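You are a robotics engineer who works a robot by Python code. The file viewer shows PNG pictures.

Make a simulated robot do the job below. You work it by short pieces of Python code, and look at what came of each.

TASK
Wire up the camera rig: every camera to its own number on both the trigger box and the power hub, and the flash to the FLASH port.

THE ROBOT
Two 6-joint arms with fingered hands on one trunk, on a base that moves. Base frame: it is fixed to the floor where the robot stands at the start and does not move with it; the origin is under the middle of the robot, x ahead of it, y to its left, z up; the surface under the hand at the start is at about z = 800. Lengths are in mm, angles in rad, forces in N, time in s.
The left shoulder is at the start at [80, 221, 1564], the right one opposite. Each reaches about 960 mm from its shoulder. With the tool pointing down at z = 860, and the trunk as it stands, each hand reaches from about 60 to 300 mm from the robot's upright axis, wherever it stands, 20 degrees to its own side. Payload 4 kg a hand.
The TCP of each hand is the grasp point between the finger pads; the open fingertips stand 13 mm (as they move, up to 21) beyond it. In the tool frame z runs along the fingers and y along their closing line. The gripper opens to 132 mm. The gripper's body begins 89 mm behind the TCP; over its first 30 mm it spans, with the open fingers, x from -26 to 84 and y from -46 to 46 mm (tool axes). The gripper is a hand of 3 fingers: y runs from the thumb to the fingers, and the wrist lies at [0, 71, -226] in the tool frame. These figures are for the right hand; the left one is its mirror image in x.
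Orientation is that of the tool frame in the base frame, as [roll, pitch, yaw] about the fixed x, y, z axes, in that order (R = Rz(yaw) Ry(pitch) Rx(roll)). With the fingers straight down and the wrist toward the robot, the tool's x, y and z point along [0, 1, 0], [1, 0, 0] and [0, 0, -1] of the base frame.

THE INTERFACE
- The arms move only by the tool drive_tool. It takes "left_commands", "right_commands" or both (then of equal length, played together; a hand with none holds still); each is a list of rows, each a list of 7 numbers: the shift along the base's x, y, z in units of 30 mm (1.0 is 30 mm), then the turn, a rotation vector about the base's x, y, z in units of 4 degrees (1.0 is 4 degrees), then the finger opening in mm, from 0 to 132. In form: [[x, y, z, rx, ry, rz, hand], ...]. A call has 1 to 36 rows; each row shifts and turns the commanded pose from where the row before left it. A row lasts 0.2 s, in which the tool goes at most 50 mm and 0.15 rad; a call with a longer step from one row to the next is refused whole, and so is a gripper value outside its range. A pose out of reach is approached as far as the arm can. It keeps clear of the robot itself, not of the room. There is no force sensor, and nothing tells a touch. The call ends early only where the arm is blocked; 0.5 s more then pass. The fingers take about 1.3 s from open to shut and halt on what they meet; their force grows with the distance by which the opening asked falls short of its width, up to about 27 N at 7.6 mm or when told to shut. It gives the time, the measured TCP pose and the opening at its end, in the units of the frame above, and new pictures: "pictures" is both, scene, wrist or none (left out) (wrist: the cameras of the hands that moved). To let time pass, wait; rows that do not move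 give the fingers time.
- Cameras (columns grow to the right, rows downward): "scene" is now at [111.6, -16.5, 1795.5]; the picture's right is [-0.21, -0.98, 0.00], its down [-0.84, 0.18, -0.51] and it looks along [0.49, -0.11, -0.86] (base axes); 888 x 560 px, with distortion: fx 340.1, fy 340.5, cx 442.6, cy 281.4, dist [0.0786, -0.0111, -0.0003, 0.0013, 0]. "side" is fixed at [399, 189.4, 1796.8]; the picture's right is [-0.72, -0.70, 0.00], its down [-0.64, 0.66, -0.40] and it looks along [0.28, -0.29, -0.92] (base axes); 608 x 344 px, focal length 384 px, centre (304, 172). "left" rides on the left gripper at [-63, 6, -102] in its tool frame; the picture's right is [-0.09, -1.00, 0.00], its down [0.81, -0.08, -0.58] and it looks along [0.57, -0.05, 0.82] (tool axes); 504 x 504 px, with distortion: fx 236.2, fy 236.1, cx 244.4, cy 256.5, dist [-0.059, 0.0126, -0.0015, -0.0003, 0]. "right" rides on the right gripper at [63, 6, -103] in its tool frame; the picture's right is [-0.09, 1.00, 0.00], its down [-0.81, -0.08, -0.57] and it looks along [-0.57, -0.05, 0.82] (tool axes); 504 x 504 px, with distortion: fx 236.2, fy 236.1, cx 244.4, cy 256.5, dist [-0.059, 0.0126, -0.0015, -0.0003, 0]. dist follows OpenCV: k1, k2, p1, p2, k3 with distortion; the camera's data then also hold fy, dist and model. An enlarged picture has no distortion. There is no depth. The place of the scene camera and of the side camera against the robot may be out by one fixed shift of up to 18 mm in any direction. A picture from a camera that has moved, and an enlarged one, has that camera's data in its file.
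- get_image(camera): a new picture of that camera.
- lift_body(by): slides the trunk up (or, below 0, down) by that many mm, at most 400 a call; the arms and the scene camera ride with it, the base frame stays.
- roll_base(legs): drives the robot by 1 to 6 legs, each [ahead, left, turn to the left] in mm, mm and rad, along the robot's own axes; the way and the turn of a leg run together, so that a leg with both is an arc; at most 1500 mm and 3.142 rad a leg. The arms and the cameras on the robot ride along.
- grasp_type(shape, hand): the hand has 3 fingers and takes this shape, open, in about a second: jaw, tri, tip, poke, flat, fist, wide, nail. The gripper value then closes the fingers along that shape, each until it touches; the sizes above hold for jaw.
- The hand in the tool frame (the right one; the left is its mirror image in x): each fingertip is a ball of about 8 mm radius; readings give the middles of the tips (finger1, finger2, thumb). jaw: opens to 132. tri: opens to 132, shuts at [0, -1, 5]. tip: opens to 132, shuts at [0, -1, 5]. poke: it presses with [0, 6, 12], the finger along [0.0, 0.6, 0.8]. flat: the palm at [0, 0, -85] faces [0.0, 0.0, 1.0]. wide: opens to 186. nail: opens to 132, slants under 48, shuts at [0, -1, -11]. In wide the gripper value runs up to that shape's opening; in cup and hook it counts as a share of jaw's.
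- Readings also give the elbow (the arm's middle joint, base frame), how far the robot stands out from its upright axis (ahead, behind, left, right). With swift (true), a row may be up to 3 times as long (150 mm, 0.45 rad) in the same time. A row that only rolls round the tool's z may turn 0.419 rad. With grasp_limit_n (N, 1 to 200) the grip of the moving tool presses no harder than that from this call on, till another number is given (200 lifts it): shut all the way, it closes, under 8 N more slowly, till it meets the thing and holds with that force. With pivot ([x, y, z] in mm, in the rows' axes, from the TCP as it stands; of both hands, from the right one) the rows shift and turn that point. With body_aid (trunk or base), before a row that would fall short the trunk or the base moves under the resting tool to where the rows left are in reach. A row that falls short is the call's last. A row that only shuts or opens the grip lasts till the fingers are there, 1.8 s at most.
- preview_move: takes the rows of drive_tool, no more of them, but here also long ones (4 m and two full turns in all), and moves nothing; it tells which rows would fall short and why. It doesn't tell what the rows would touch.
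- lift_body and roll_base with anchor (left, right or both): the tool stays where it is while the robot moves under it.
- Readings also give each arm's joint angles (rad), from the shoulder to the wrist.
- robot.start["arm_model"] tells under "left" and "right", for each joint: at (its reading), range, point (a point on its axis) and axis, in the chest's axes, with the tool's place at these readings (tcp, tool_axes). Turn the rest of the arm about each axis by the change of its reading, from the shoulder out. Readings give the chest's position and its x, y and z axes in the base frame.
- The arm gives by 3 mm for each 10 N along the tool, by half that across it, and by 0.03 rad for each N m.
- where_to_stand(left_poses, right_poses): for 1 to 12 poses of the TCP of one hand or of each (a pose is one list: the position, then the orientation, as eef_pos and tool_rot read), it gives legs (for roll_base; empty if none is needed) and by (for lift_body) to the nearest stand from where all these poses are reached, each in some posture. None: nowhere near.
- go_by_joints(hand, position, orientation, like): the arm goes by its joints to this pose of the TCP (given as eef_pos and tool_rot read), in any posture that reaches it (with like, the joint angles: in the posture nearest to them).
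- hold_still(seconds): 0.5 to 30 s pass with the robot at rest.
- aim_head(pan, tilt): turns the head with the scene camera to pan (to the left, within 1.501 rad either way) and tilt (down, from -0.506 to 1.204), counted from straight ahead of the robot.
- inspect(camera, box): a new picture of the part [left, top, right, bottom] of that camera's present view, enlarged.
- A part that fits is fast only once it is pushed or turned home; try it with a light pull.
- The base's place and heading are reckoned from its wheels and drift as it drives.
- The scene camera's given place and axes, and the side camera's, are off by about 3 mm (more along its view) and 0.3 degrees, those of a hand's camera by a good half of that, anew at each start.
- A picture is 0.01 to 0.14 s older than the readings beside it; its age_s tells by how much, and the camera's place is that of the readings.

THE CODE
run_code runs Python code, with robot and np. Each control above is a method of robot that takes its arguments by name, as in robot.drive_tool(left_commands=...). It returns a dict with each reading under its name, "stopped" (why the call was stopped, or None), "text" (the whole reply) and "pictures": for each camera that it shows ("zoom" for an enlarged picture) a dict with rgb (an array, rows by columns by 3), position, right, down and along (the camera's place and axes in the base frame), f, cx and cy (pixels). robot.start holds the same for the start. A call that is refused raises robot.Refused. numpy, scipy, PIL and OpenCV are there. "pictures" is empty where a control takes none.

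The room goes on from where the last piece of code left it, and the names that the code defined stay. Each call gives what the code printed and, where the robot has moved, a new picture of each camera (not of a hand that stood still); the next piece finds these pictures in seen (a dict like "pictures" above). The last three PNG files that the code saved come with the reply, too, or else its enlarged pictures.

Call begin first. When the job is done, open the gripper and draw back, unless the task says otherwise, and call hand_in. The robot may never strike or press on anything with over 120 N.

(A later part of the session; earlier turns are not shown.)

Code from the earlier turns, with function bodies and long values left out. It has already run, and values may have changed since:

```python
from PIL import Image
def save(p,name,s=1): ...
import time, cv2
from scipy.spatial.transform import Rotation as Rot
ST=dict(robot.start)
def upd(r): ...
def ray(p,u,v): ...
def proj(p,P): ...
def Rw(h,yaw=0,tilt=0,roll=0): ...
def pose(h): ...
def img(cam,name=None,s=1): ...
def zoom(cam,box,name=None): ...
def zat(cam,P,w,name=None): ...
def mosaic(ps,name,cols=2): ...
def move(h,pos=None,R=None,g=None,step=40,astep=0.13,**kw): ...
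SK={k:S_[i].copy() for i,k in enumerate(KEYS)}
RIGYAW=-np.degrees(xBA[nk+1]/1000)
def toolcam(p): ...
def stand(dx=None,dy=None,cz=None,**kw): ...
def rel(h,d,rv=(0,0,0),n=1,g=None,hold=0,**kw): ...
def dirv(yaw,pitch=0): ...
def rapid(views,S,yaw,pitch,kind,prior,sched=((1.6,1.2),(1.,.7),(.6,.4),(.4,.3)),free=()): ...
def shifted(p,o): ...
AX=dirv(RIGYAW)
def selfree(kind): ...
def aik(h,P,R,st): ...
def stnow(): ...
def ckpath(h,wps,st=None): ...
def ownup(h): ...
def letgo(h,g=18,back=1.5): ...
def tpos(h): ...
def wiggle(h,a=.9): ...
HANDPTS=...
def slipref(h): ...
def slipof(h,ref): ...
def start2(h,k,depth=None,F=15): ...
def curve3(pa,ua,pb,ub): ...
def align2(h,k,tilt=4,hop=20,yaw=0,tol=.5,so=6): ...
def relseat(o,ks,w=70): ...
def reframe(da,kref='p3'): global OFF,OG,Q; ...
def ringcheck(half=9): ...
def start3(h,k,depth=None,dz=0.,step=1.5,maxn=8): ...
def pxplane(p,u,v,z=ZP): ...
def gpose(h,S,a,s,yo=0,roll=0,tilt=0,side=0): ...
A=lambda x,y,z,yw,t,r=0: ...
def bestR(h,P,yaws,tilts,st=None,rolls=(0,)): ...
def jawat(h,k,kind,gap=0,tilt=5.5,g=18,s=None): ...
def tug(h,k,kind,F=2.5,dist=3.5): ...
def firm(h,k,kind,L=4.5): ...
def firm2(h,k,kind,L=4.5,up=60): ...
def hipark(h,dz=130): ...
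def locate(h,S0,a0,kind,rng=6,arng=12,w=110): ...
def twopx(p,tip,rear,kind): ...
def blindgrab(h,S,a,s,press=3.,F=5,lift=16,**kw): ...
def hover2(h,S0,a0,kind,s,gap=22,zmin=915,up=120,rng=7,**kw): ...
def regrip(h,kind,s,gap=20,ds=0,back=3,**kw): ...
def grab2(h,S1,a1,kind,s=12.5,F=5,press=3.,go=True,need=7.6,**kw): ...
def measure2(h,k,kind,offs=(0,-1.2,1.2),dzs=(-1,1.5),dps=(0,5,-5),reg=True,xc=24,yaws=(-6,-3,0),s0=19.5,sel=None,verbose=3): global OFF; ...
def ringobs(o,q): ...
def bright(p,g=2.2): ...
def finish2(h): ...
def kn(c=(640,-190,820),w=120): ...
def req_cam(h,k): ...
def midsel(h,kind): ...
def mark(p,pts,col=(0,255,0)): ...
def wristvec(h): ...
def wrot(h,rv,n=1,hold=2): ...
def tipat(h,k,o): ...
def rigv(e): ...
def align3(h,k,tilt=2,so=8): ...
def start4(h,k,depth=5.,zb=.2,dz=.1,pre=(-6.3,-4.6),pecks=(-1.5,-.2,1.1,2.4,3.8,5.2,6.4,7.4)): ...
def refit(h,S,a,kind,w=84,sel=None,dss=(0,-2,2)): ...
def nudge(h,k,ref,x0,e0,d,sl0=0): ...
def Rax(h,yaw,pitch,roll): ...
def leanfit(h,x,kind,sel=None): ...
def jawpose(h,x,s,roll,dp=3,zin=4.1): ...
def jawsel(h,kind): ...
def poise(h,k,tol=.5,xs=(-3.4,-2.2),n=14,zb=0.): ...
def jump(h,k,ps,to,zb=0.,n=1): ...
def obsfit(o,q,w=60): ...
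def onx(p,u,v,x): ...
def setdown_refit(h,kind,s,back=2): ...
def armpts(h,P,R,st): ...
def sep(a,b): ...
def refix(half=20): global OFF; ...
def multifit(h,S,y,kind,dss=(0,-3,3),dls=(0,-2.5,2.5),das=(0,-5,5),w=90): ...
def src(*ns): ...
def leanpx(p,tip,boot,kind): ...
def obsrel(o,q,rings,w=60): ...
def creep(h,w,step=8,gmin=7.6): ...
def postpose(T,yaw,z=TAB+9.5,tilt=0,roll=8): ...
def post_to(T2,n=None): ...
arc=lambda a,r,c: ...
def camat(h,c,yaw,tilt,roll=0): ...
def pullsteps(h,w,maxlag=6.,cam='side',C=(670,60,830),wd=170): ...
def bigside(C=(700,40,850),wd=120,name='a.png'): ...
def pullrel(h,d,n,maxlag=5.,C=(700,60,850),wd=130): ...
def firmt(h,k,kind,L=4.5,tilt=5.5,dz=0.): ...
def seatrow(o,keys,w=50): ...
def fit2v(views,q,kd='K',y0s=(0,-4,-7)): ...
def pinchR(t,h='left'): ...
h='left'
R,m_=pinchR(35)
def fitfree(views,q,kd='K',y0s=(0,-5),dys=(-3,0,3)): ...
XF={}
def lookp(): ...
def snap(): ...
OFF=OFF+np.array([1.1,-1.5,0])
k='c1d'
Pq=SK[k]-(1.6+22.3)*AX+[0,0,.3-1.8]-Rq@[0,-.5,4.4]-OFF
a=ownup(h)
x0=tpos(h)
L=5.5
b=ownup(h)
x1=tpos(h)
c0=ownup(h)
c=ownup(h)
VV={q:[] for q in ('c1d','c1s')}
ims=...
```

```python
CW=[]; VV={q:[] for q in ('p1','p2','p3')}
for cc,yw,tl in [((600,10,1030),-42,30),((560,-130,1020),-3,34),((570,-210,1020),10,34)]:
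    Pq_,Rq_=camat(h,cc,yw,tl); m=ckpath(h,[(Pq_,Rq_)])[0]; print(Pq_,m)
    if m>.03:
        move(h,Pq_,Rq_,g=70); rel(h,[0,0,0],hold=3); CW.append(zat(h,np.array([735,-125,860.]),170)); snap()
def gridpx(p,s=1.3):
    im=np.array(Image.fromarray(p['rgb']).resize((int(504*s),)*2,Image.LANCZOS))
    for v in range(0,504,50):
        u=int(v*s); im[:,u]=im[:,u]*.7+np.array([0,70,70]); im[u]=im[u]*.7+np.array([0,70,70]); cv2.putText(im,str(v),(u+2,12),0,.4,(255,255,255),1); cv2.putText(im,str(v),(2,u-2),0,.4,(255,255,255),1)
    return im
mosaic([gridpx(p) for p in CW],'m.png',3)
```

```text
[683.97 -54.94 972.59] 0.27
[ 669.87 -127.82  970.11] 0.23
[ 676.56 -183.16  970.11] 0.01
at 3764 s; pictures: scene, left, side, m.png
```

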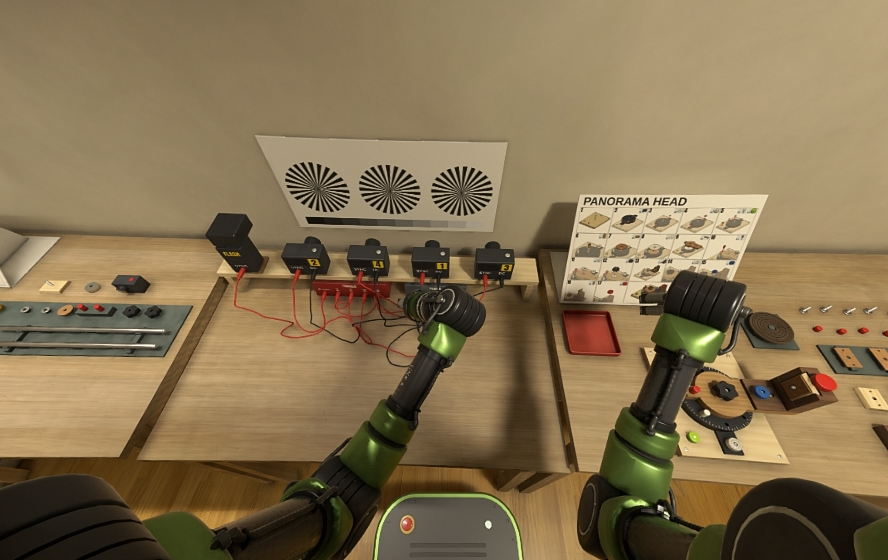

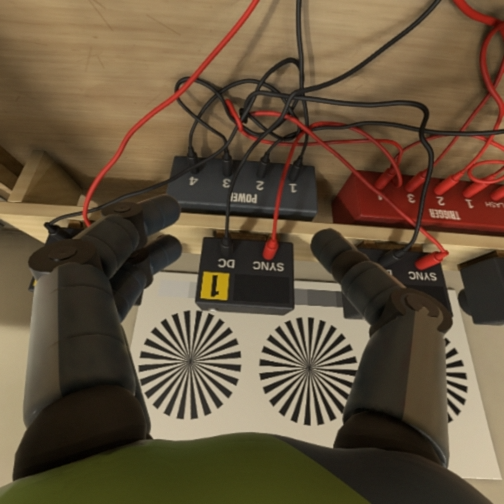

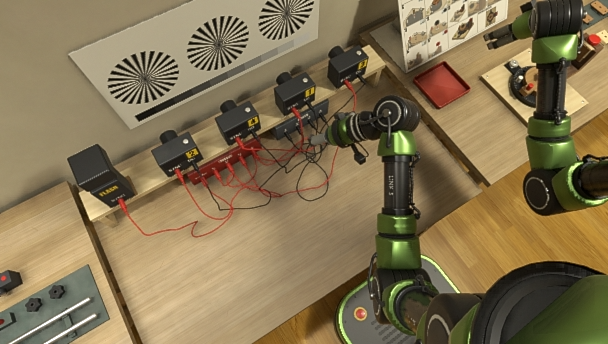

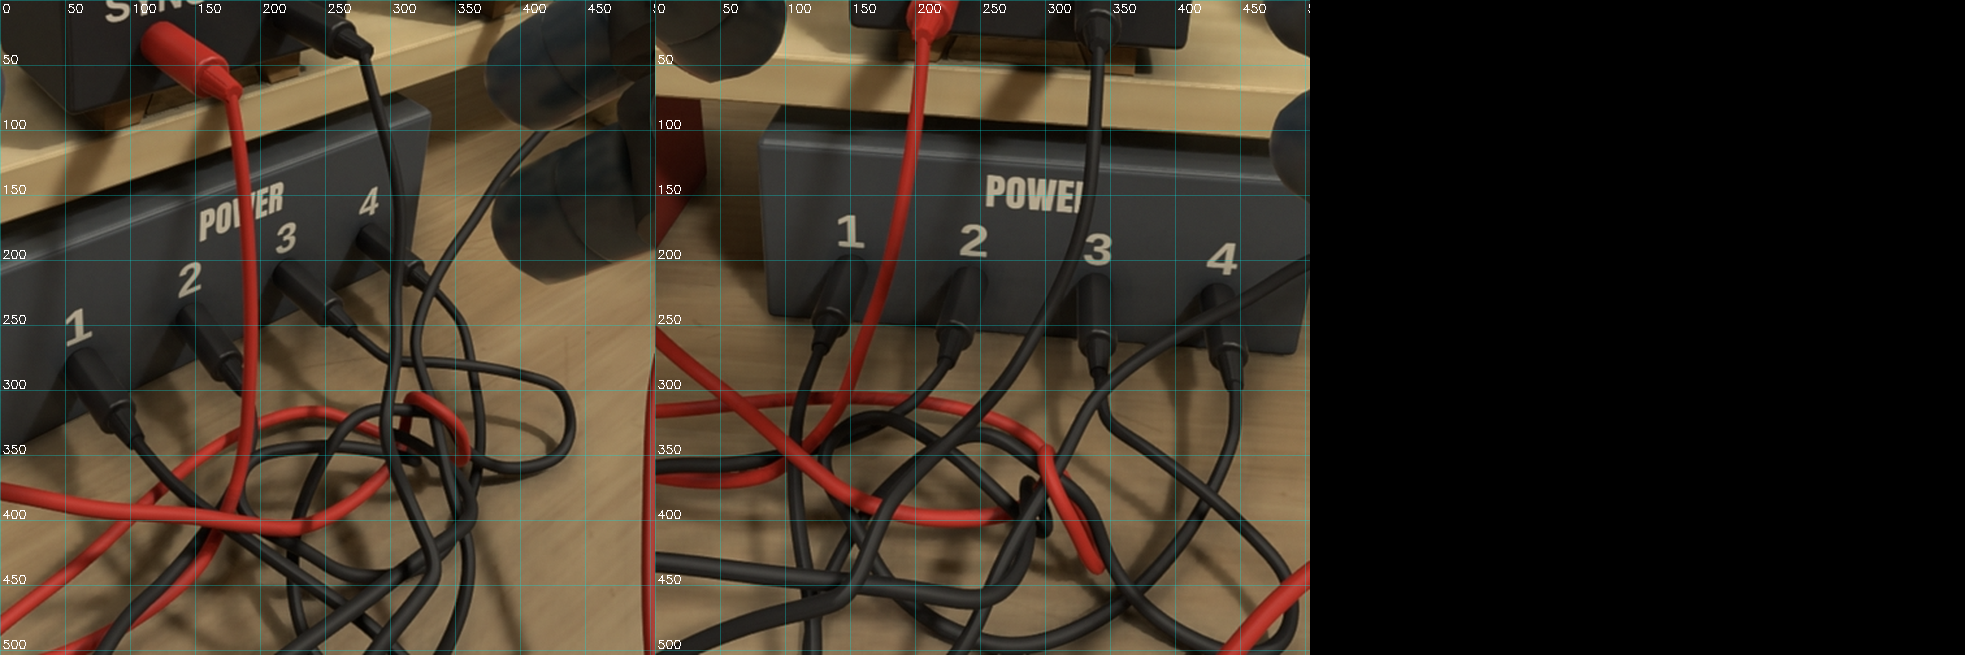

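```python
KD=curve3(CW[0],[(282,43),(293,85),(303,135),(307,190),(305,240),(302,285),(297,330),(303,365),(322,405),(333,435),(310,470)],CW[1],[(342,38),(338,100),(333,154),(319,208),(292,262),(254,312),(212,350),(181,381),(159,431),(146,459),(81,475),(12,500)])
KS=curve3(CW[0],[(181,77),(188,146),(193,223),(192,300),(187,362),(173,400)],CW[1],[(206,35),(200,100),(188,165),(172,231),(150,296),(123,338),(88,365)])
for q in ('p1','p2','p3'): XF[q],im=fitfree(VV[q],q)
# finger joints from the hand camera
pc=toolcam(img(h)); print(R, ST['left_fingertips'])
def onplane(u,v,x):
    d=ray(pc,u,v); d=np.array(d[-1] if isinstance(d,tuple) else d); o=pc['position']; return o+d*(x-o[0])/d[0]
save(pc,'m.png',2)
```

```text
(282, 43) [ 753.7 -149.5  927.4] 0.1
(293, 85) [ 745.8 -149.2  914.1] 0.23
(303, 135) [ 737.7 -148.5  897.7] 0.11
(307, 190) [ 729.5 -145.   880.3] 0.35
(305, 240) [ 721.1 -137.6  866.9] 0.32
(302, 285) [ 712.3 -128.6  858.3] 0.35
(297, 330) [ 703.6 -118.2  852.3] 0.16
(303, 365) [ 693.1 -110.3  852. ] 0.1
(322, 405) [ 681.  -106.1  850.4] 0.16
(333, 435) [ 673.9 -103.5  847.6] 0.19
(310, 470) [672.1 -92.9 844. ] 0.12
(181, 77) [ 755.3 -106.   925.1] 0.5
(188, 146) [ 748.5 -104.9  903.1] 0.04
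(193, 223) [ 739.3 -101.4  879. ] 0.21
(192, 300) [730.9 -95.9 855.3] 0.18
(187, 362) [723.1 -88.9 838.5] 0.14
(173, 400) [720.3 -81.7 828.6] 0.21
p1 x -1.3 lat -1.3 z 1.0 yaw -1.0 pitch -1.4 sc 1.88
p2 x -2.8 lat -0.6 z 1.1 yaw -5.3 pitch 1.1 sc 1.75
p3 x -2.2 lat -1.0 z 1.3 yaw 0.2 pitch 0.0 sc 1.88
[[ 0.74 -0.35  0.57]
 [-0.4  -0.91 -0.04]
 [ 0.53 -0.2  -0.82]] [[-11.9, 41.9, 5.2], [12.3, 43.6, 4.7], [0.0, -44.7, 3.7]]
at 3764 s; pictures: m.png
```

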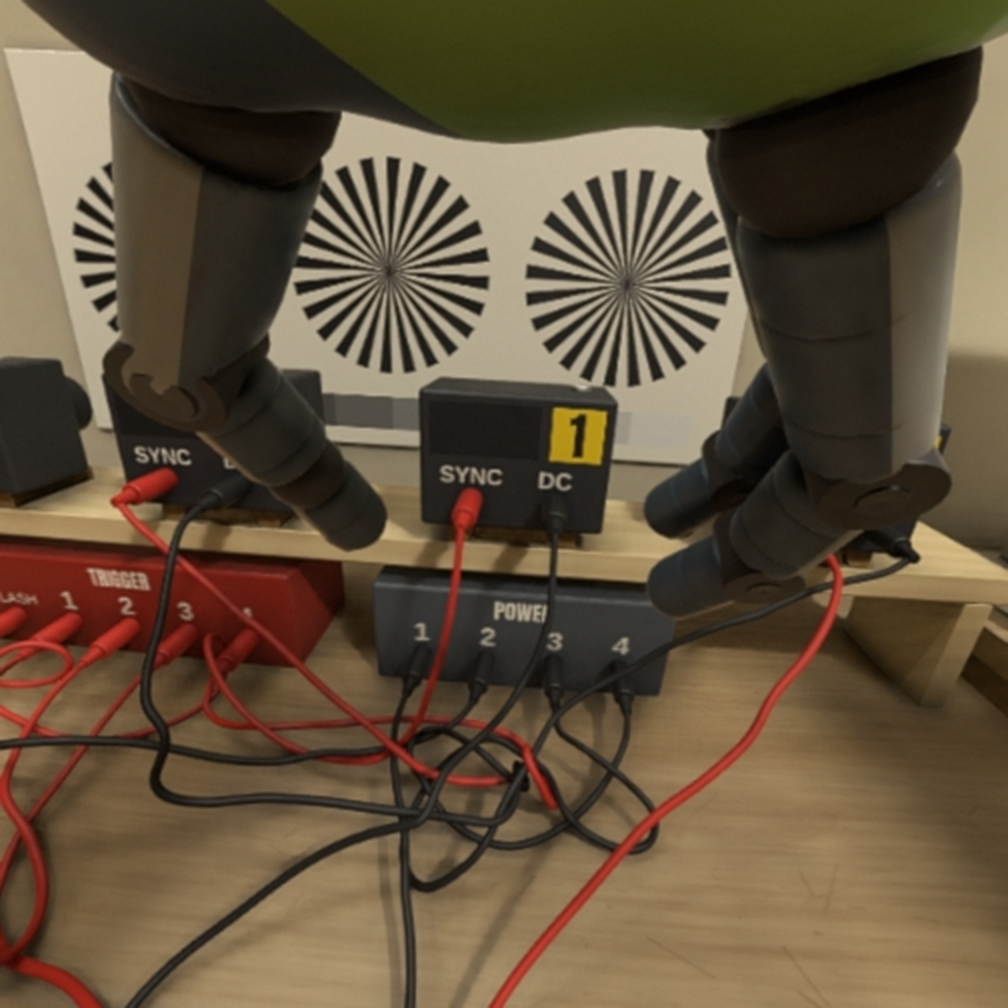

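```python
move(h,[640,-128,1000],Rw(h,-3,34))
ims=[]
for sh in ('tip','nail','tri'):
    upd(robot.grasp_type(shape=sh,hand=h)); rel(h,[0,0,0],g=20,hold=2,grasp_limit_n=18); print(sh,ST['left_finger_gap'],ST['left_fingertips']); ims.append(img(h))
mosaic(ims,'m.png',3)
```

```text
tip 20.1 [[-12.3, 17.7, 4.9], [12.2, 17.3, 5.6], [0.4, -18.8, 3.6]]
nail 20.1 [[-12.6, 17.4, -11.4], [11.6, 17.5, -11.4], [0.3, -18.9, -12.0]]
tri 18.8 [[-11.8, 17.6, 6.2], [12.2, 18.2, 4.4], [0.3, -19.1, 3.5]]
at 3776 s; pictures: scene, left, side, m.png
```

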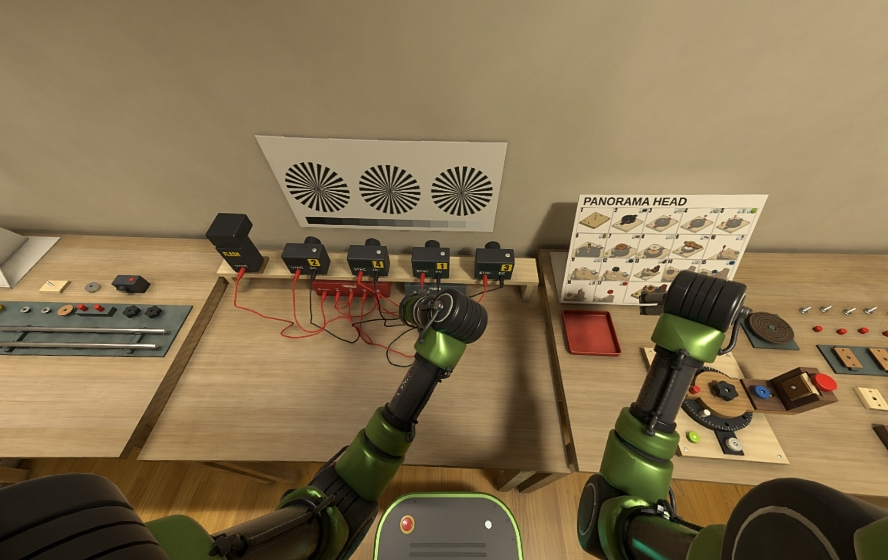

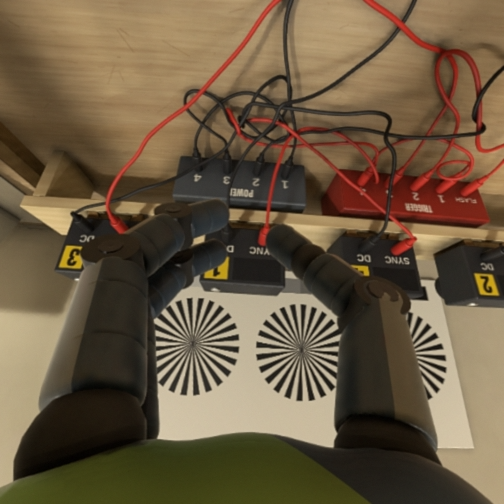

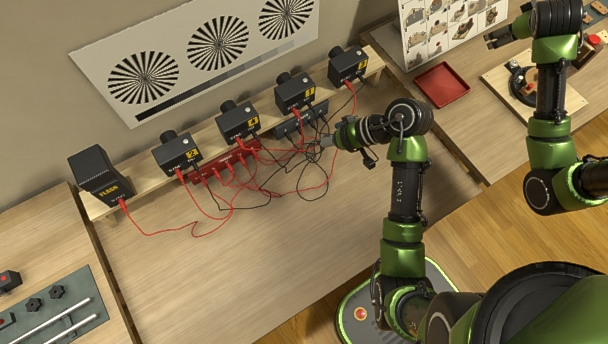

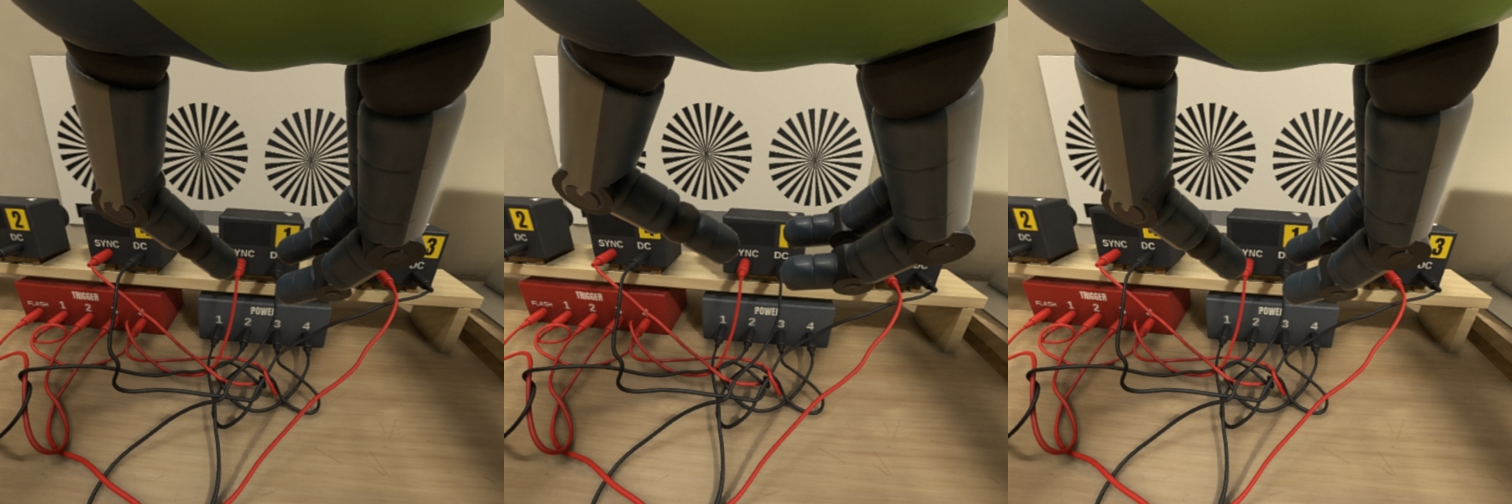

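```python
move(h,[610,-120,1010],Rw(h,-30,10))
upd(robot.grasp_type(shape='wide',hand=h)); rel(h,[0,0,0],g=186,hold=3,grasp_limit_n=18); print(ST['left_finger_gap'],ST['left_fingertips'])
move(h,[610,-120,1000],Rw(h,-55,0,0)); rel(h,[0,0,0],hold=2)
pc=img(h); sd=zat('side',pose(h)[0]+[0,0,50],150); sc_=zat('scene',pose(h)[0]+[0,0,50],220)
print(SK['c4d'],SK['c3s'],HANDPTS.shape,HANDPTS.min(0),HANDPTS.max(0))
mosaic([pc,sd,sc_],'m.png',2)
```

```text
185.1 [[-11.6, 102.3, -12.6], [11.5, 100.5, -11.8], [0.3, -103.1, -14.1]]
[799.04  15.37 926.94] [ 794.9  -280.9   926.94] (9, 3) [ -84.  -68. -226.] [84. 71. 15.]
at 3782 s; pictures: scene, left, side, m.png
```

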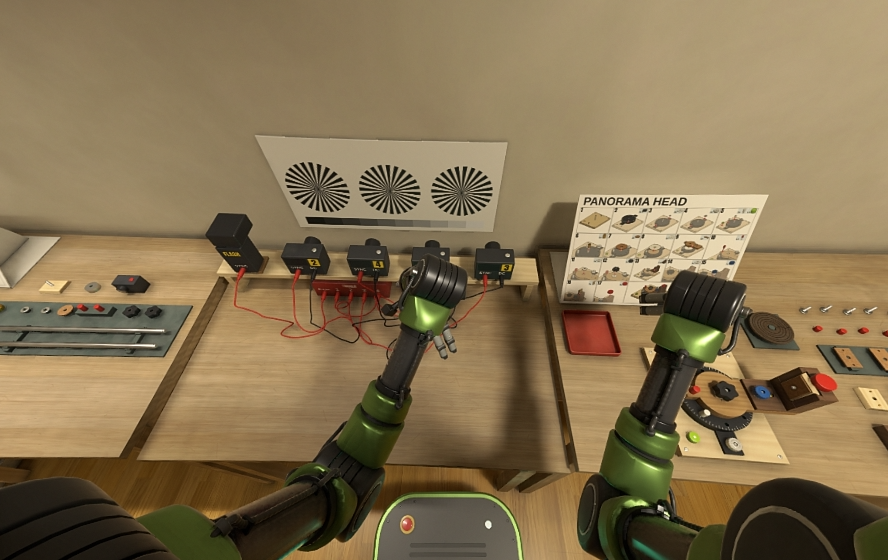

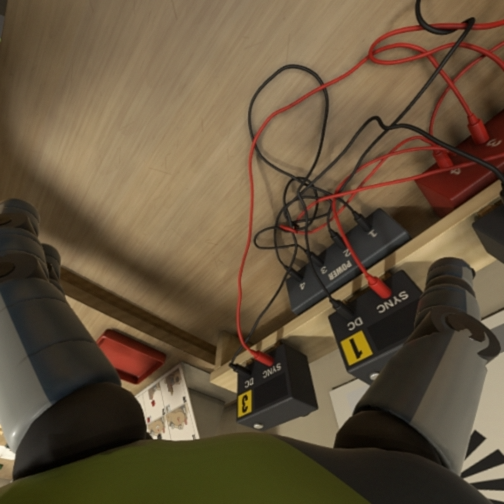

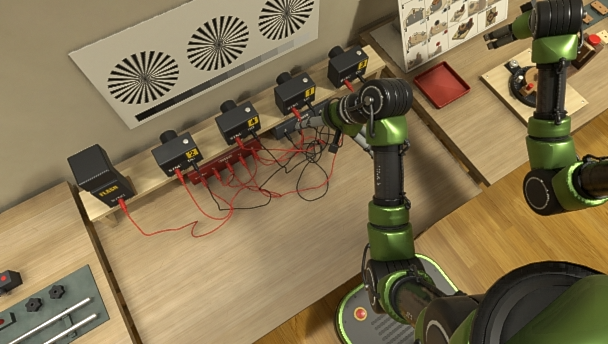

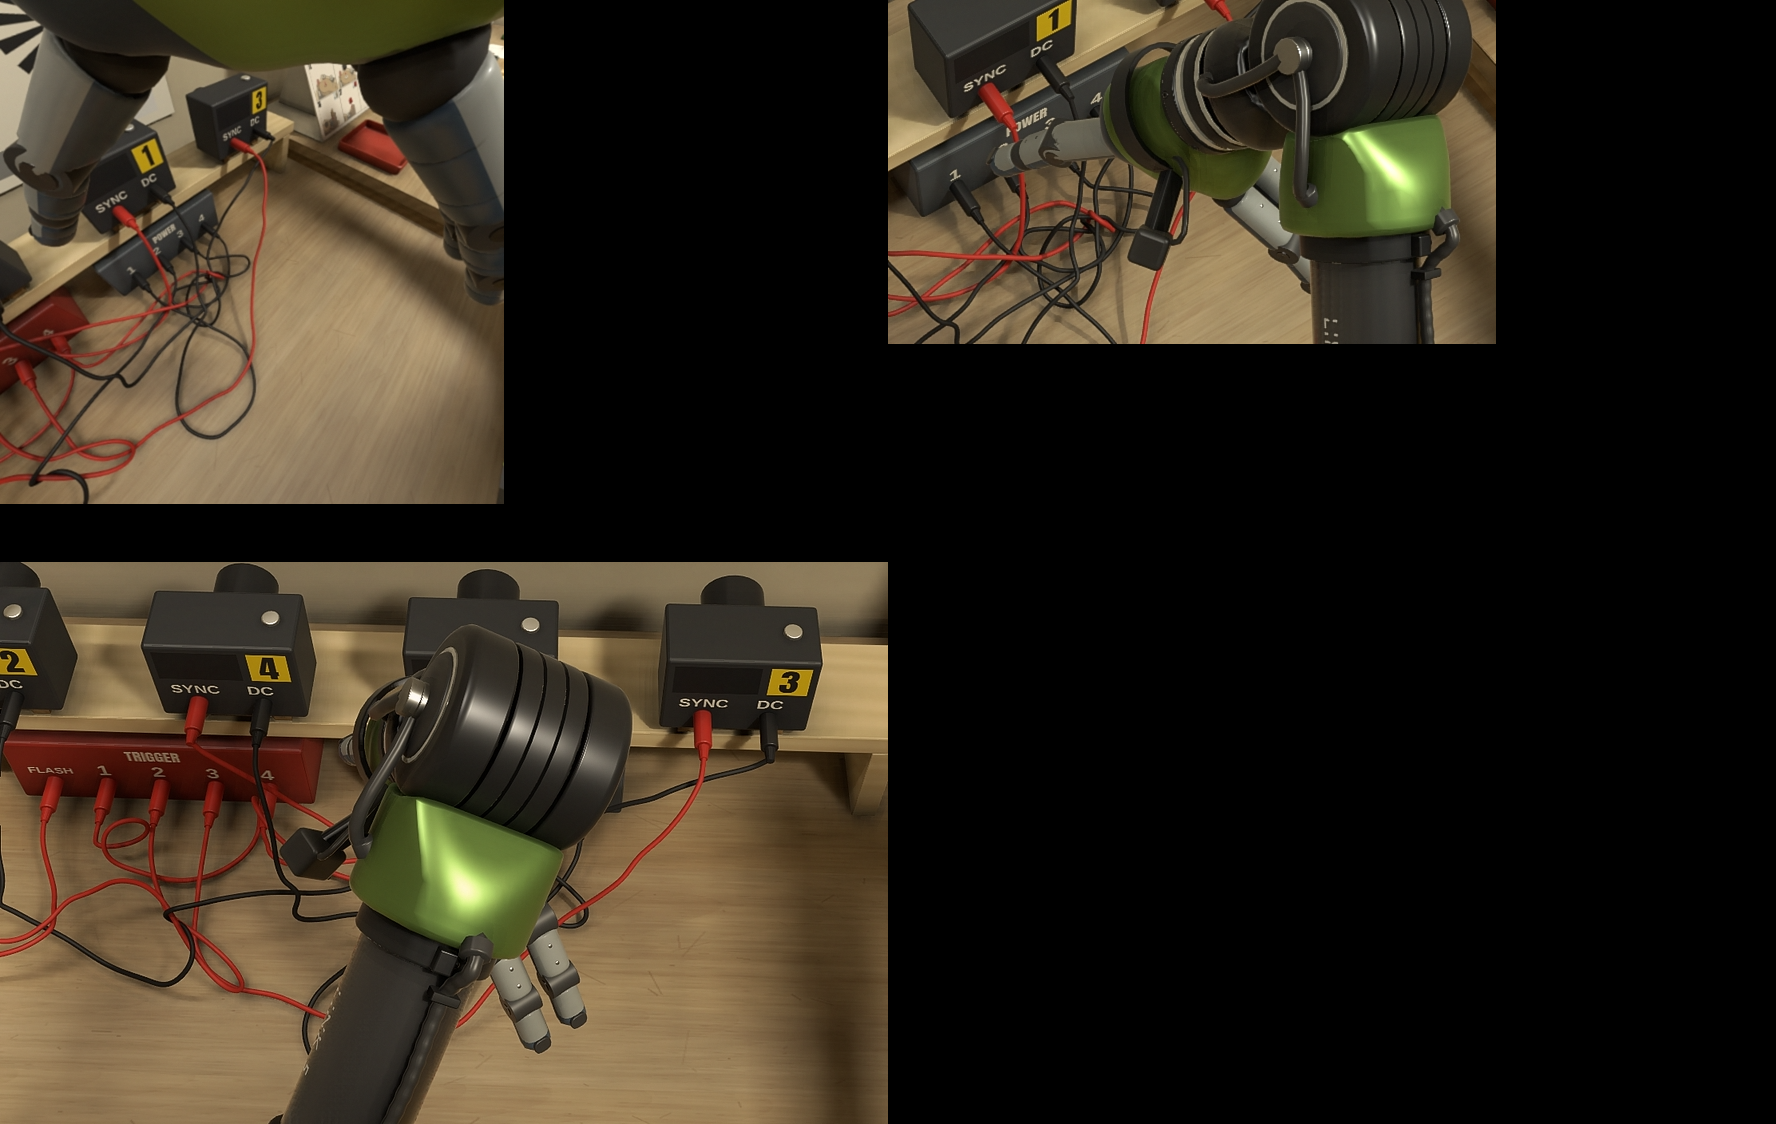

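```python
pc=toolcam(pc)
print(proj(pc,np.array([0.3,-103.1,-14.1])))
for nm,u,v,x in [('disc',33,172,-11),('mid',55,160,0),('base',120,55,0),('fdisc',486,240,-23)]: print(nm,onplane(u,v,x).round(1))
z=toolcam(zoom(h,[0,130,130,260])); 
# other cords
print('c4s-t4'); K4=curve3(CW[0],[(0,377),(60,388),(120,396),(180,403),(230,405),(275,385)],CW[1],[(0,255),(50,297),(100,338),(150,378),(200,396),(250,399),(280,392)])
print('p2 cord'); K2=curve3(CW[0],[(186,302),(192,330),(185,370)],CW[1],[(225,280),(212,298),(190,316),(160,330),(120,345),(60,355),(0,360)])
print('t4 arc'); K5=curve3(CW[0],[(30,455),(80,415),(130,370),(180,335),(235,316),(290,330)],CW[1],[(0,316),(60,311),(130,306),(200,310),(260,324),(300,345)])
mosaic([z],'m.png',1)
```

```text
[ 51.64 228.77]
disc [-11.  -66.9 -59.3]
mid [  0.  -69.2 -55.8]
base [  0.  -30.3 -85.8]
fdisc [-23.   62.7 -56.6]
c4s-t4
(0, 377) [748.2 -35.5 840. ] 5.67
(60, 388) [729.7 -46.6 850.7] 0.05
(120, 396) [724.5 -64.  839.7] 0.01
(180, 403) [719.  -83.5 827.3] 0.04
(230, 405) [708.7 -95.9 829. ] 1.09
(275, 385) [ 706.1 -114.2  826.7] 0.02
p2 cord
(186, 302) [ 755.9 -113.8  822.3] 0.18
(192, 330) [ 743. -107.  823.] 0.21
(185, 370) [729.1 -93.2 825.5] 0.2
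t4 arc
(30, 455) [735.1 -37.9 821.6] 0.18
(80, 415) [735.9 -55.9 824.4] 0.24
(130, 370) [743.1 -79.6 821. ] 0.2
(180, 335) [ 753.9 -110.   808.5] 0.03
(235, 316) [ 742.6 -128.5  817.1] 0.34
(290, 330) [688.8 -96.3 879.9] 0.1
at 3782 s; pictures: m.png
```

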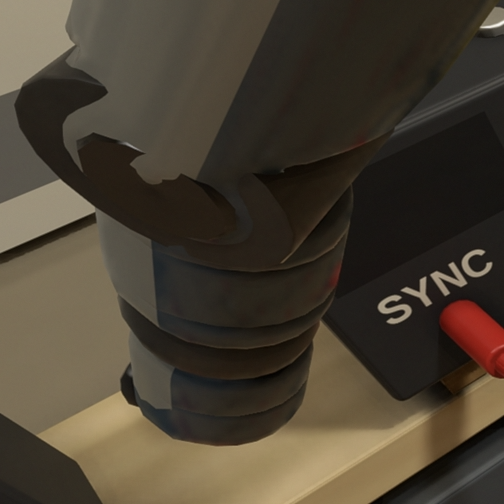

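```python
def dens(Pl,n=6):
    Pl=np.array(Pl,float); return np.concatenate([Pl[i]+(Pl[i+1]-Pl[i])*np.linspace(0,1,n)[:,None] for i in range(len(Pl)-1)])
def caps(pts,rs,n=8): return dens(pts,n),dens(np.array(rs,float)[:,None],n)[:,0]
TT=np.array([0.3,-103.1,-14.1])
TH=caps([TT,[0,-90,-30],[0,-68,-58],[0,-30,-86]],[8,9,12,13])
FG=[caps([[s*12,101,-12],[s*12,64,-57],[s*12,30,-86]],[8,12,13]) for s in(1,-1)]
PALM=caps([[0,-20,-112],[0,20,-112],[0,20,-140],[0,-20,-140]],[30]*4)
CAMB=caps([[-63,6,-102],[-25,6,-125]],[20,8])
OB={'c1d':dens(KD),'c1s':dens(KS),'plugs':np.r_[dens([SK['c1d']-OFF,SK['c1d']-OFF-38*AX]),dens([SK['c1s']-OFF,SK['c1s']-OFF-38*AX])],'p2c':dens(K2),'t4':np.r_[dens(K4[1:]),dens(K5[:5])],'c3':np.r_[dens([[755,-276,925],[700,-250,860],[640,-190,810]]),dens([[755,-320,925],[720,-170,850],[690,-130,840]])]}
def stickR(az,tl):
    """thumb points out along azimuth az; the hand is tipped by tl so that the fingers rise"""
    R0=Rw('left',az-90,0,0); ax=R0[:,0]; Ra=Rot.from_rotvec(ax*np.radians(tl)).as_matrix()@R0
    if Ra[2,1]<0: Ra=Rot.from_rotvec(-ax*np.radians(tl)).as_matrix()@R0
    return Ra
def clear(T,Rs):
    Pp=T-Rs@TT; out={}
    for nm,(pts,rs) in [('th',TH),('f',(np.r_[FG[0][0],FG[1][0]],np.r_[FG[0][1],FG[1][1]])),('palm',PALM),('cam',CAMB)]:
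        W=Pp+pts@Rs.T
        for o,Q_ in OB.items():
            c=(np.linalg.norm(W[:,None]-Q_[None],axis=2)-rs[:,None]).min()-2
            if c<15: out[nm+'-'+o]=int(round(c))
    return out
x2=XF['p2']; d2=dirv(x2[3],x2[4]); n2=np.array([-d2[1],d2[0],0])
TC=x2[:3]-OFF-30.6*d2+11.3*n2; TC[2]=823.8; print(TC)
for az in (-55,-40,25,35,45,55):
    for tl in (5,12,20):
        Rs=stickR(az,tl); print(az,tl,clear(TC,Rs),round(aik(h,TC-Rs@TT,Rs,stnow())[0],2))
```

```text
[ 760.91 -102.89  823.8 ]
-55 5 {'th-c1s': 7, 'th-p2c': 2, 'th-t4': 6} 0.5
-55 12 {'th-c1s': 6, 'th-p2c': 2, 'th-t4': 6} 0.5
-55 20 {'th-c1s': 4, 'th-p2c': 2, 'th-t4': 6, 'palm-plugs': 14} 0.48
-40 5 {'th-c1s': 1, 'th-p2c': 2, 'th-t4': 6} 0.46
-40 12 {'th-c1s': 0, 'th-p2c': 2, 'th-t4': 6} 0.47
-40 20 {'th-c1s': -1, 'th-p2c': 2, 'th-t4': 6, 'palm-c1s': 15, 'palm-plugs': 13} 0.41
25 5 {'th-c1d': 7, 'th-c1s': 2, 'th-p2c': 1, 'th-t4': 6} 0.5
25 12 {'th-c1d': 13, 'th-c1s': -1, 'th-p2c': 2, 'th-t4': 6} 0.5
25 20 {'th-c1s': -4, 'th-p2c': 2, 'th-t4': 6, 'palm-c1d': 15, 'palm-c1s': 11, 'palm-plugs': 10} 0.5
35 5 {'th-c1d': 2, 'th-c1s': 6, 'th-p2c': 1, 'th-t4': 6} 0.49
35 12 {'th-c1d': 7, 'th-c1s': 3, 'th-p2c': 1, 'th-t4': 6, 'palm-c1d': 11, 'palm-plugs': 14} 0.49
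35 20 {'th-c1d': 12, 'th-c1s': -1, 'th-p2c': 2, 'th-t4': 6, 'palm-c1d': 8, 'palm-c1s': 11, 'palm-plugs': 8} 0.46
45 5 {'th-c1d': -4, 'th-c1s': 10, 'th-p2c': 1, 'th-t4': 6, 'palm-c1d': 9, 'palm-plugs': 15} 0.42
45 12 {'th-c1d': 0, 'th-c1s': 6, 'th-p2c': 1, 'th-t4': 6, 'palm-c1d': 4, 'palm-plugs': 6} 0.43
45 20 {'th-c1d': 6, 'th-c1s': 2, 'th-p2c': 2, 'th-t4': 6, 'palm-c1d': 1, 'palm-c1s': 11, 'palm-plugs': 2} 0.42
55 5 {'th-c1d': -12, 'th-c1s': 14, 'th-p2c': 1, 'th-t4': 6, 'palm-c1d': 2, 'palm-plugs': 7} 0.34
55 12 {'th-c1d': -6, 'th-c1s': 10, 'th-p2c': 1, 'th-t4': 6, 'palm-c1d': -3, 'palm-plugs': -1} 0.36
55 20 {'th-c1d': 0, 'th-c1s': 5, 'th-plugs': 9, 'th-p2c': 2, 'th-t4': 6, 'palm-c1d': -5, 'palm-c1s': 11, 'palm-plugs': -4} 0.37
at 3782 s; pictures: none, as the robot has not moved
```

```python
Rs=stickR(33,9); u_=Rs@np.array([0,-.66,.75]); u_/=np.linalg.norm(u_); print(u_)
TP=TC+2.5*n2-1.5*d2
def tipW(t): return TP-t*u_-min(t,40)/40*np.array([0,3,0])*0
for t in (150,120,100,80,60,40,25,12,0): print(t,tipW(t).round(),clear(tipW(t),Rs),round(aik(h,tipW(t)-Rs@TT,Rs,stnow())[0],2))
move(h,tipW(170)-Rs@TT,Rs); rel(h,[0,0,0],hold=2)
def tipnow():
    z=zoom(h,[200,200,300,300]); return z['tp']+z['tR']@np.array(ST['left_fingertips'][2])
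print(tipnow()-tipW(170))
def lookt():
    return [img(h),zat(h,SK['p2']-OFF-25*AX,130),zat('side',SK['p2']-25*AX+[0,0,20],70)]
mosaic(lookt(),'m.png',3)
```

```text
[ 0.45  0.29 -0.84]
150 [ 692. -144.  950.] {} 0.24
120 [ 706. -135.  925.] {} 0.32
100 [ 715. -129.  908.] {} 0.37
80 [ 724. -124.  891.] {'th-c1d': 15} 0.43
60 [ 733. -118.  874.] {'th-c1d': 13, 'th-c1s': 8} 0.48
40 [ 742. -112.  858.] {'th-c1d': 12, 'th-c1s': 5} 0.5
25 [ 748. -108.  845.] {'th-c1d': 11, 'th-c1s': 4, 'th-p2c': 12} 0.5
12 [ 754. -104.  834.] {'th-c1d': 10, 'th-c1s': 2, 'th-p2c': 4, 'th-t4': 12} 0.5
0 [ 760. -100.  824.] {'th-c1d': 8, 'th-c1s': 1, 'th-p2c': 3, 'th-t4': 5} 0.5
[-1.55  1.06  0.58]
at 3783 s; pictures: scene, left, side, m.png
```

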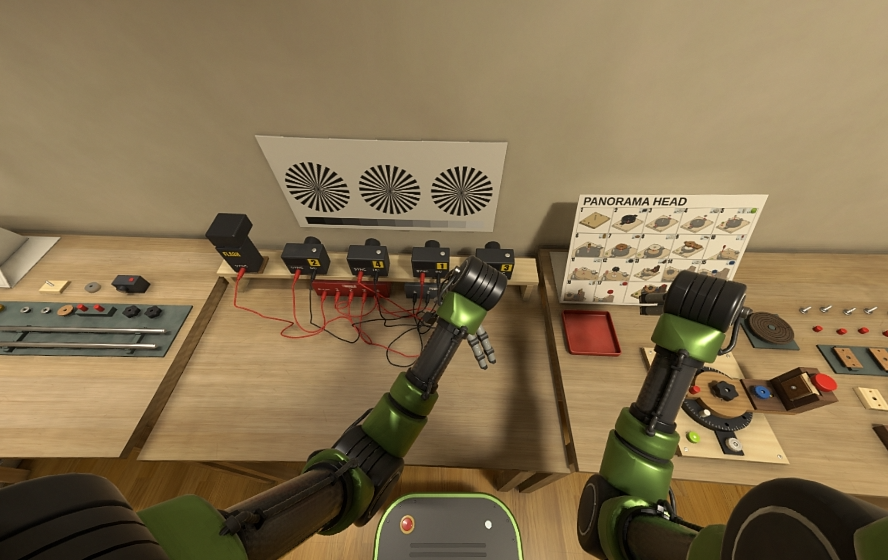

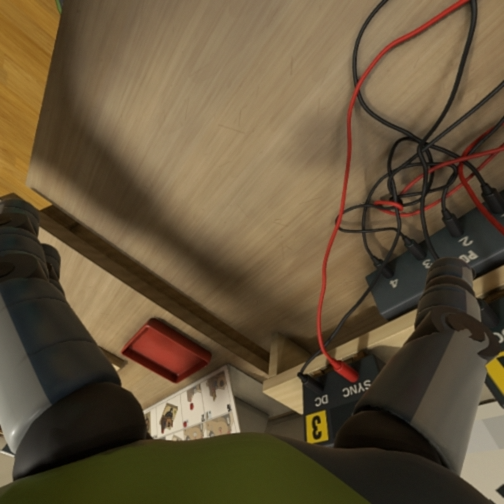

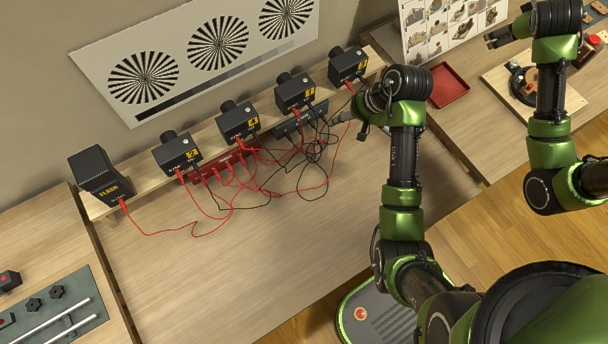

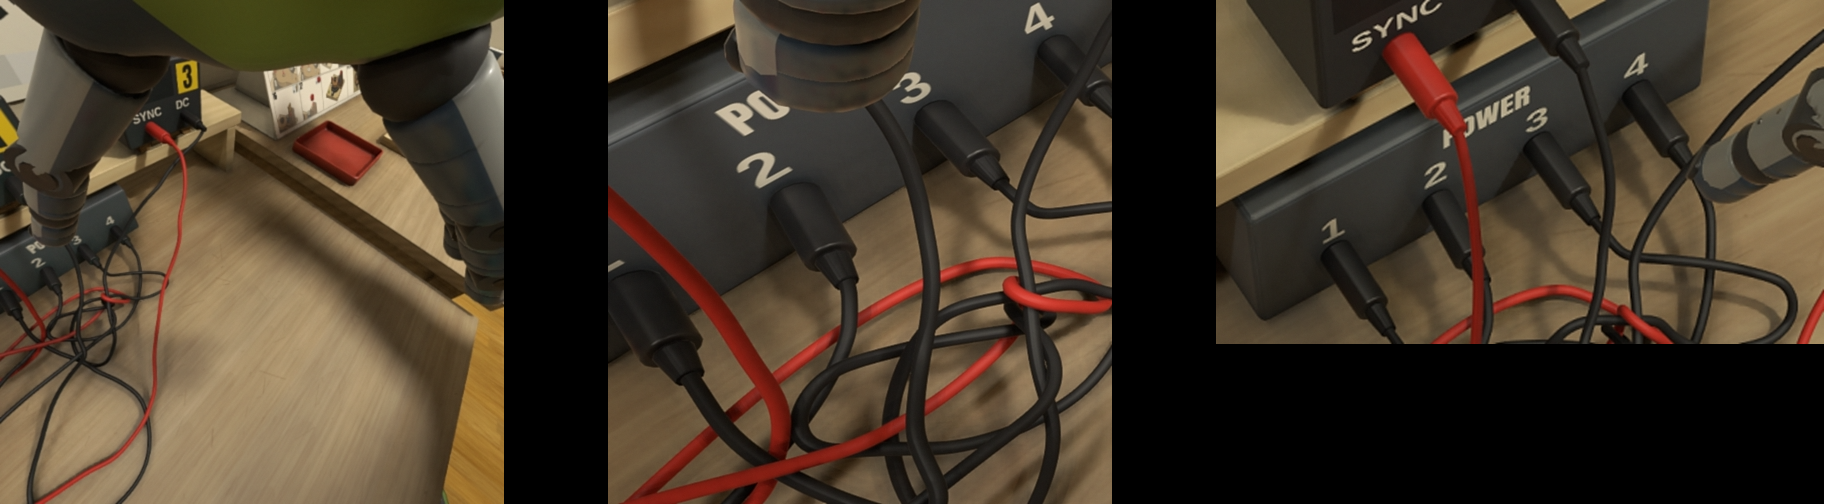

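```python
AV=[zat(h,SK['p2']-OFF-16*AX,60)]; A1=[zat(h,SK['p3']-OFF-16*AX,60)]
for t in (110,70,35):
    move(h,tipW(t)-Rs@TT+[0,-1.5,0],Rs,step=12); rel(h,[0,0,0],hold=3); print(t,tipnow()-tipW(t)); AV.append(zat(h,SK['p2']-OFF-16*AX,80)); A1.append(zat(h,SK['p3']-OFF-16*AX,80))
mosaic(lookt()+[AV[1],AV[2],AV[3]],'m.png',3)
```

```text
110 [ 3.21 -2.69 -2.53]
70 [-0.77 -1.28 -0.45]
35 [-0.48 -1.73 -1.5 ]
at 3790 s; pictures: scene, left, side, m.png
```

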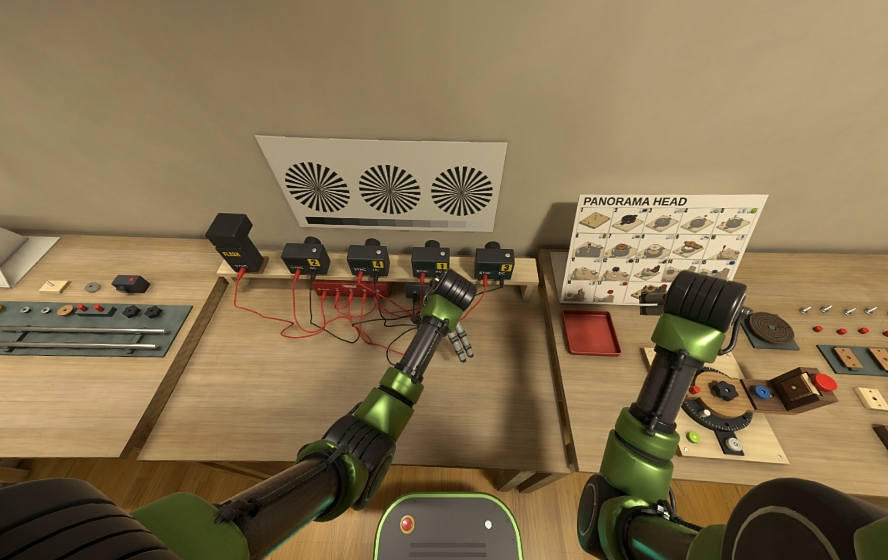

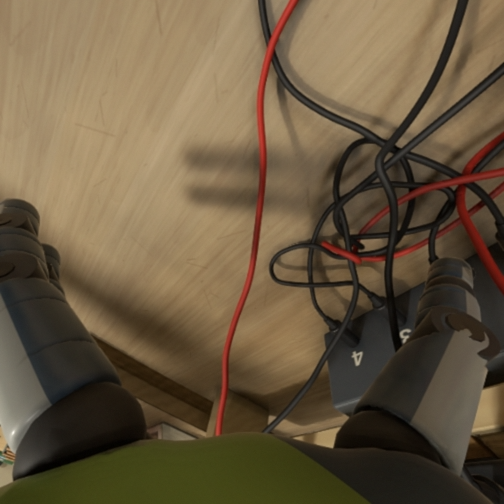

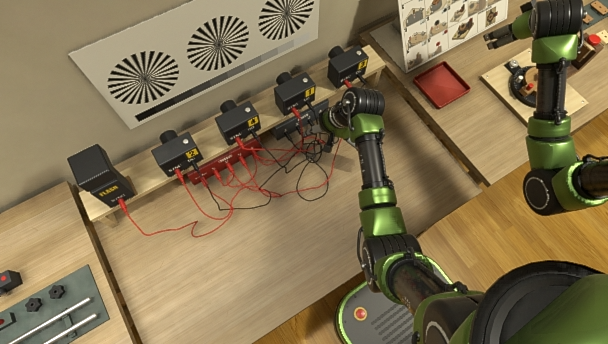

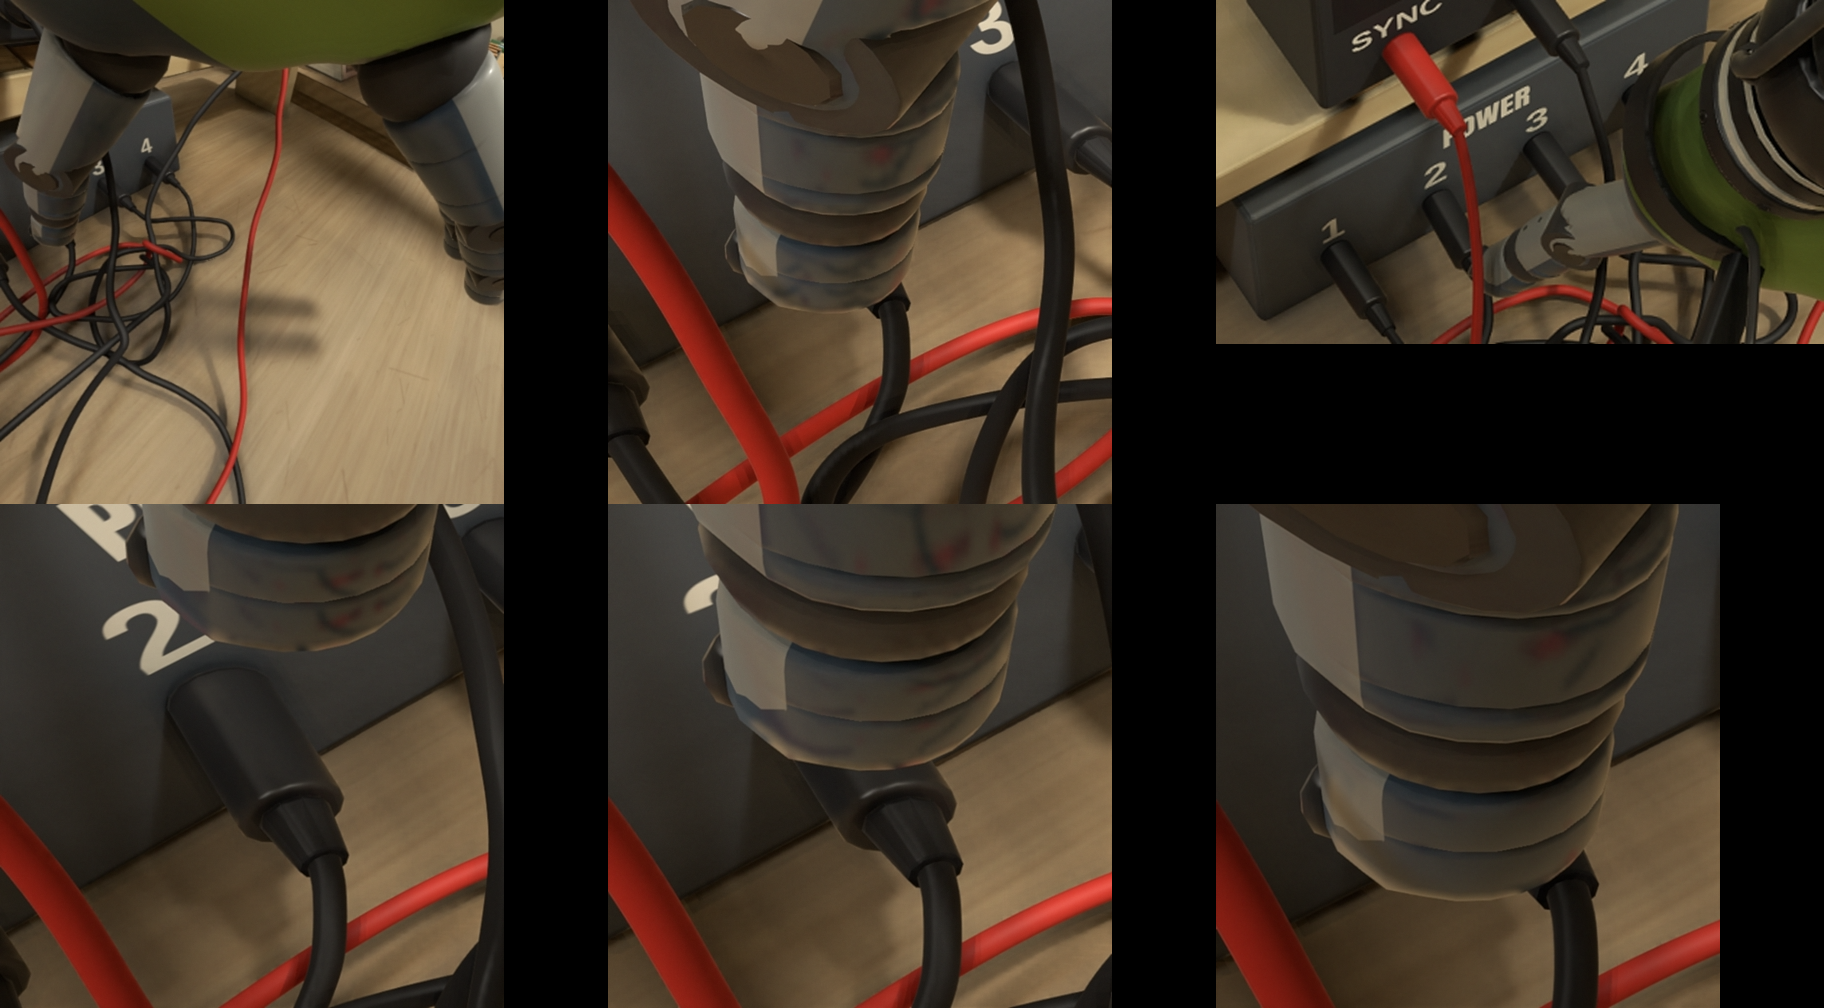

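```python
ims=[]
for v in AV[:2]:
    xx,qq,im=rapid([(shifted(v,OFF),selfree('K'))],np.r_[x2[:2],823.9],x2[3],1.2,'K',[3,3,.15,3,.5],sched=((2.4,1.8),(1.4,1.),(.9,.6),(.5,.35))); print(xx-x2,qq); ims+=im
    dd=dirv(xx[3],xx[4]); print('relief end',xx[:3]-OFF-35.6*dd)
# relief end in the later views (centre of its end face)
def onz_(p,u,v,z):
    d=ray(p,u,v); d=np.array(d[-1] if isinstance(d,tuple) else d); o=p['position']; return o+d*(z-o[2])/d[2]
print(onz_(AV[1],324,358,823.2),onz_(AV[2],938-608,868-504,823.2),onz_(AV[3],1568-1216,884-504,823.2))
v=AV[3]; im=v['rgb'].copy(); T=tipnow()
for a in np.linspace(0,2*np.pi,40):
    w=T-v['position']; w/=np.linalg.norm(w); e1=np.cross(w,[0,0,1.]); e1/=np.linalg.norm(e1); e2=np.cross(w,e1)
    q=proj(v,T+8*(np.cos(a)*e1+np.sin(a)*e2)); cv2.circle(im,(int(q[0]),int(q[1])),1,(0,255,0),-1)
mosaic(ims+[im],'m.png',3)
```

```text
[ 0.46 -0.41 -1.01 -0.48  0.07] 0.9454545454545454
relief end [ 755.23 -113.71  823.21]
[ 0.55 -0.32 -1.12 -0.39 -0.13] 0.9636363636363636
relief end [ 755.31 -113.67  823.22]
[ 755.92 -113.71  823.2 ] [ 756.48 -114.08  823.2 ] [ 756.21 -114.53  823.2 ]
at 3790 s; pictures: m.png
```

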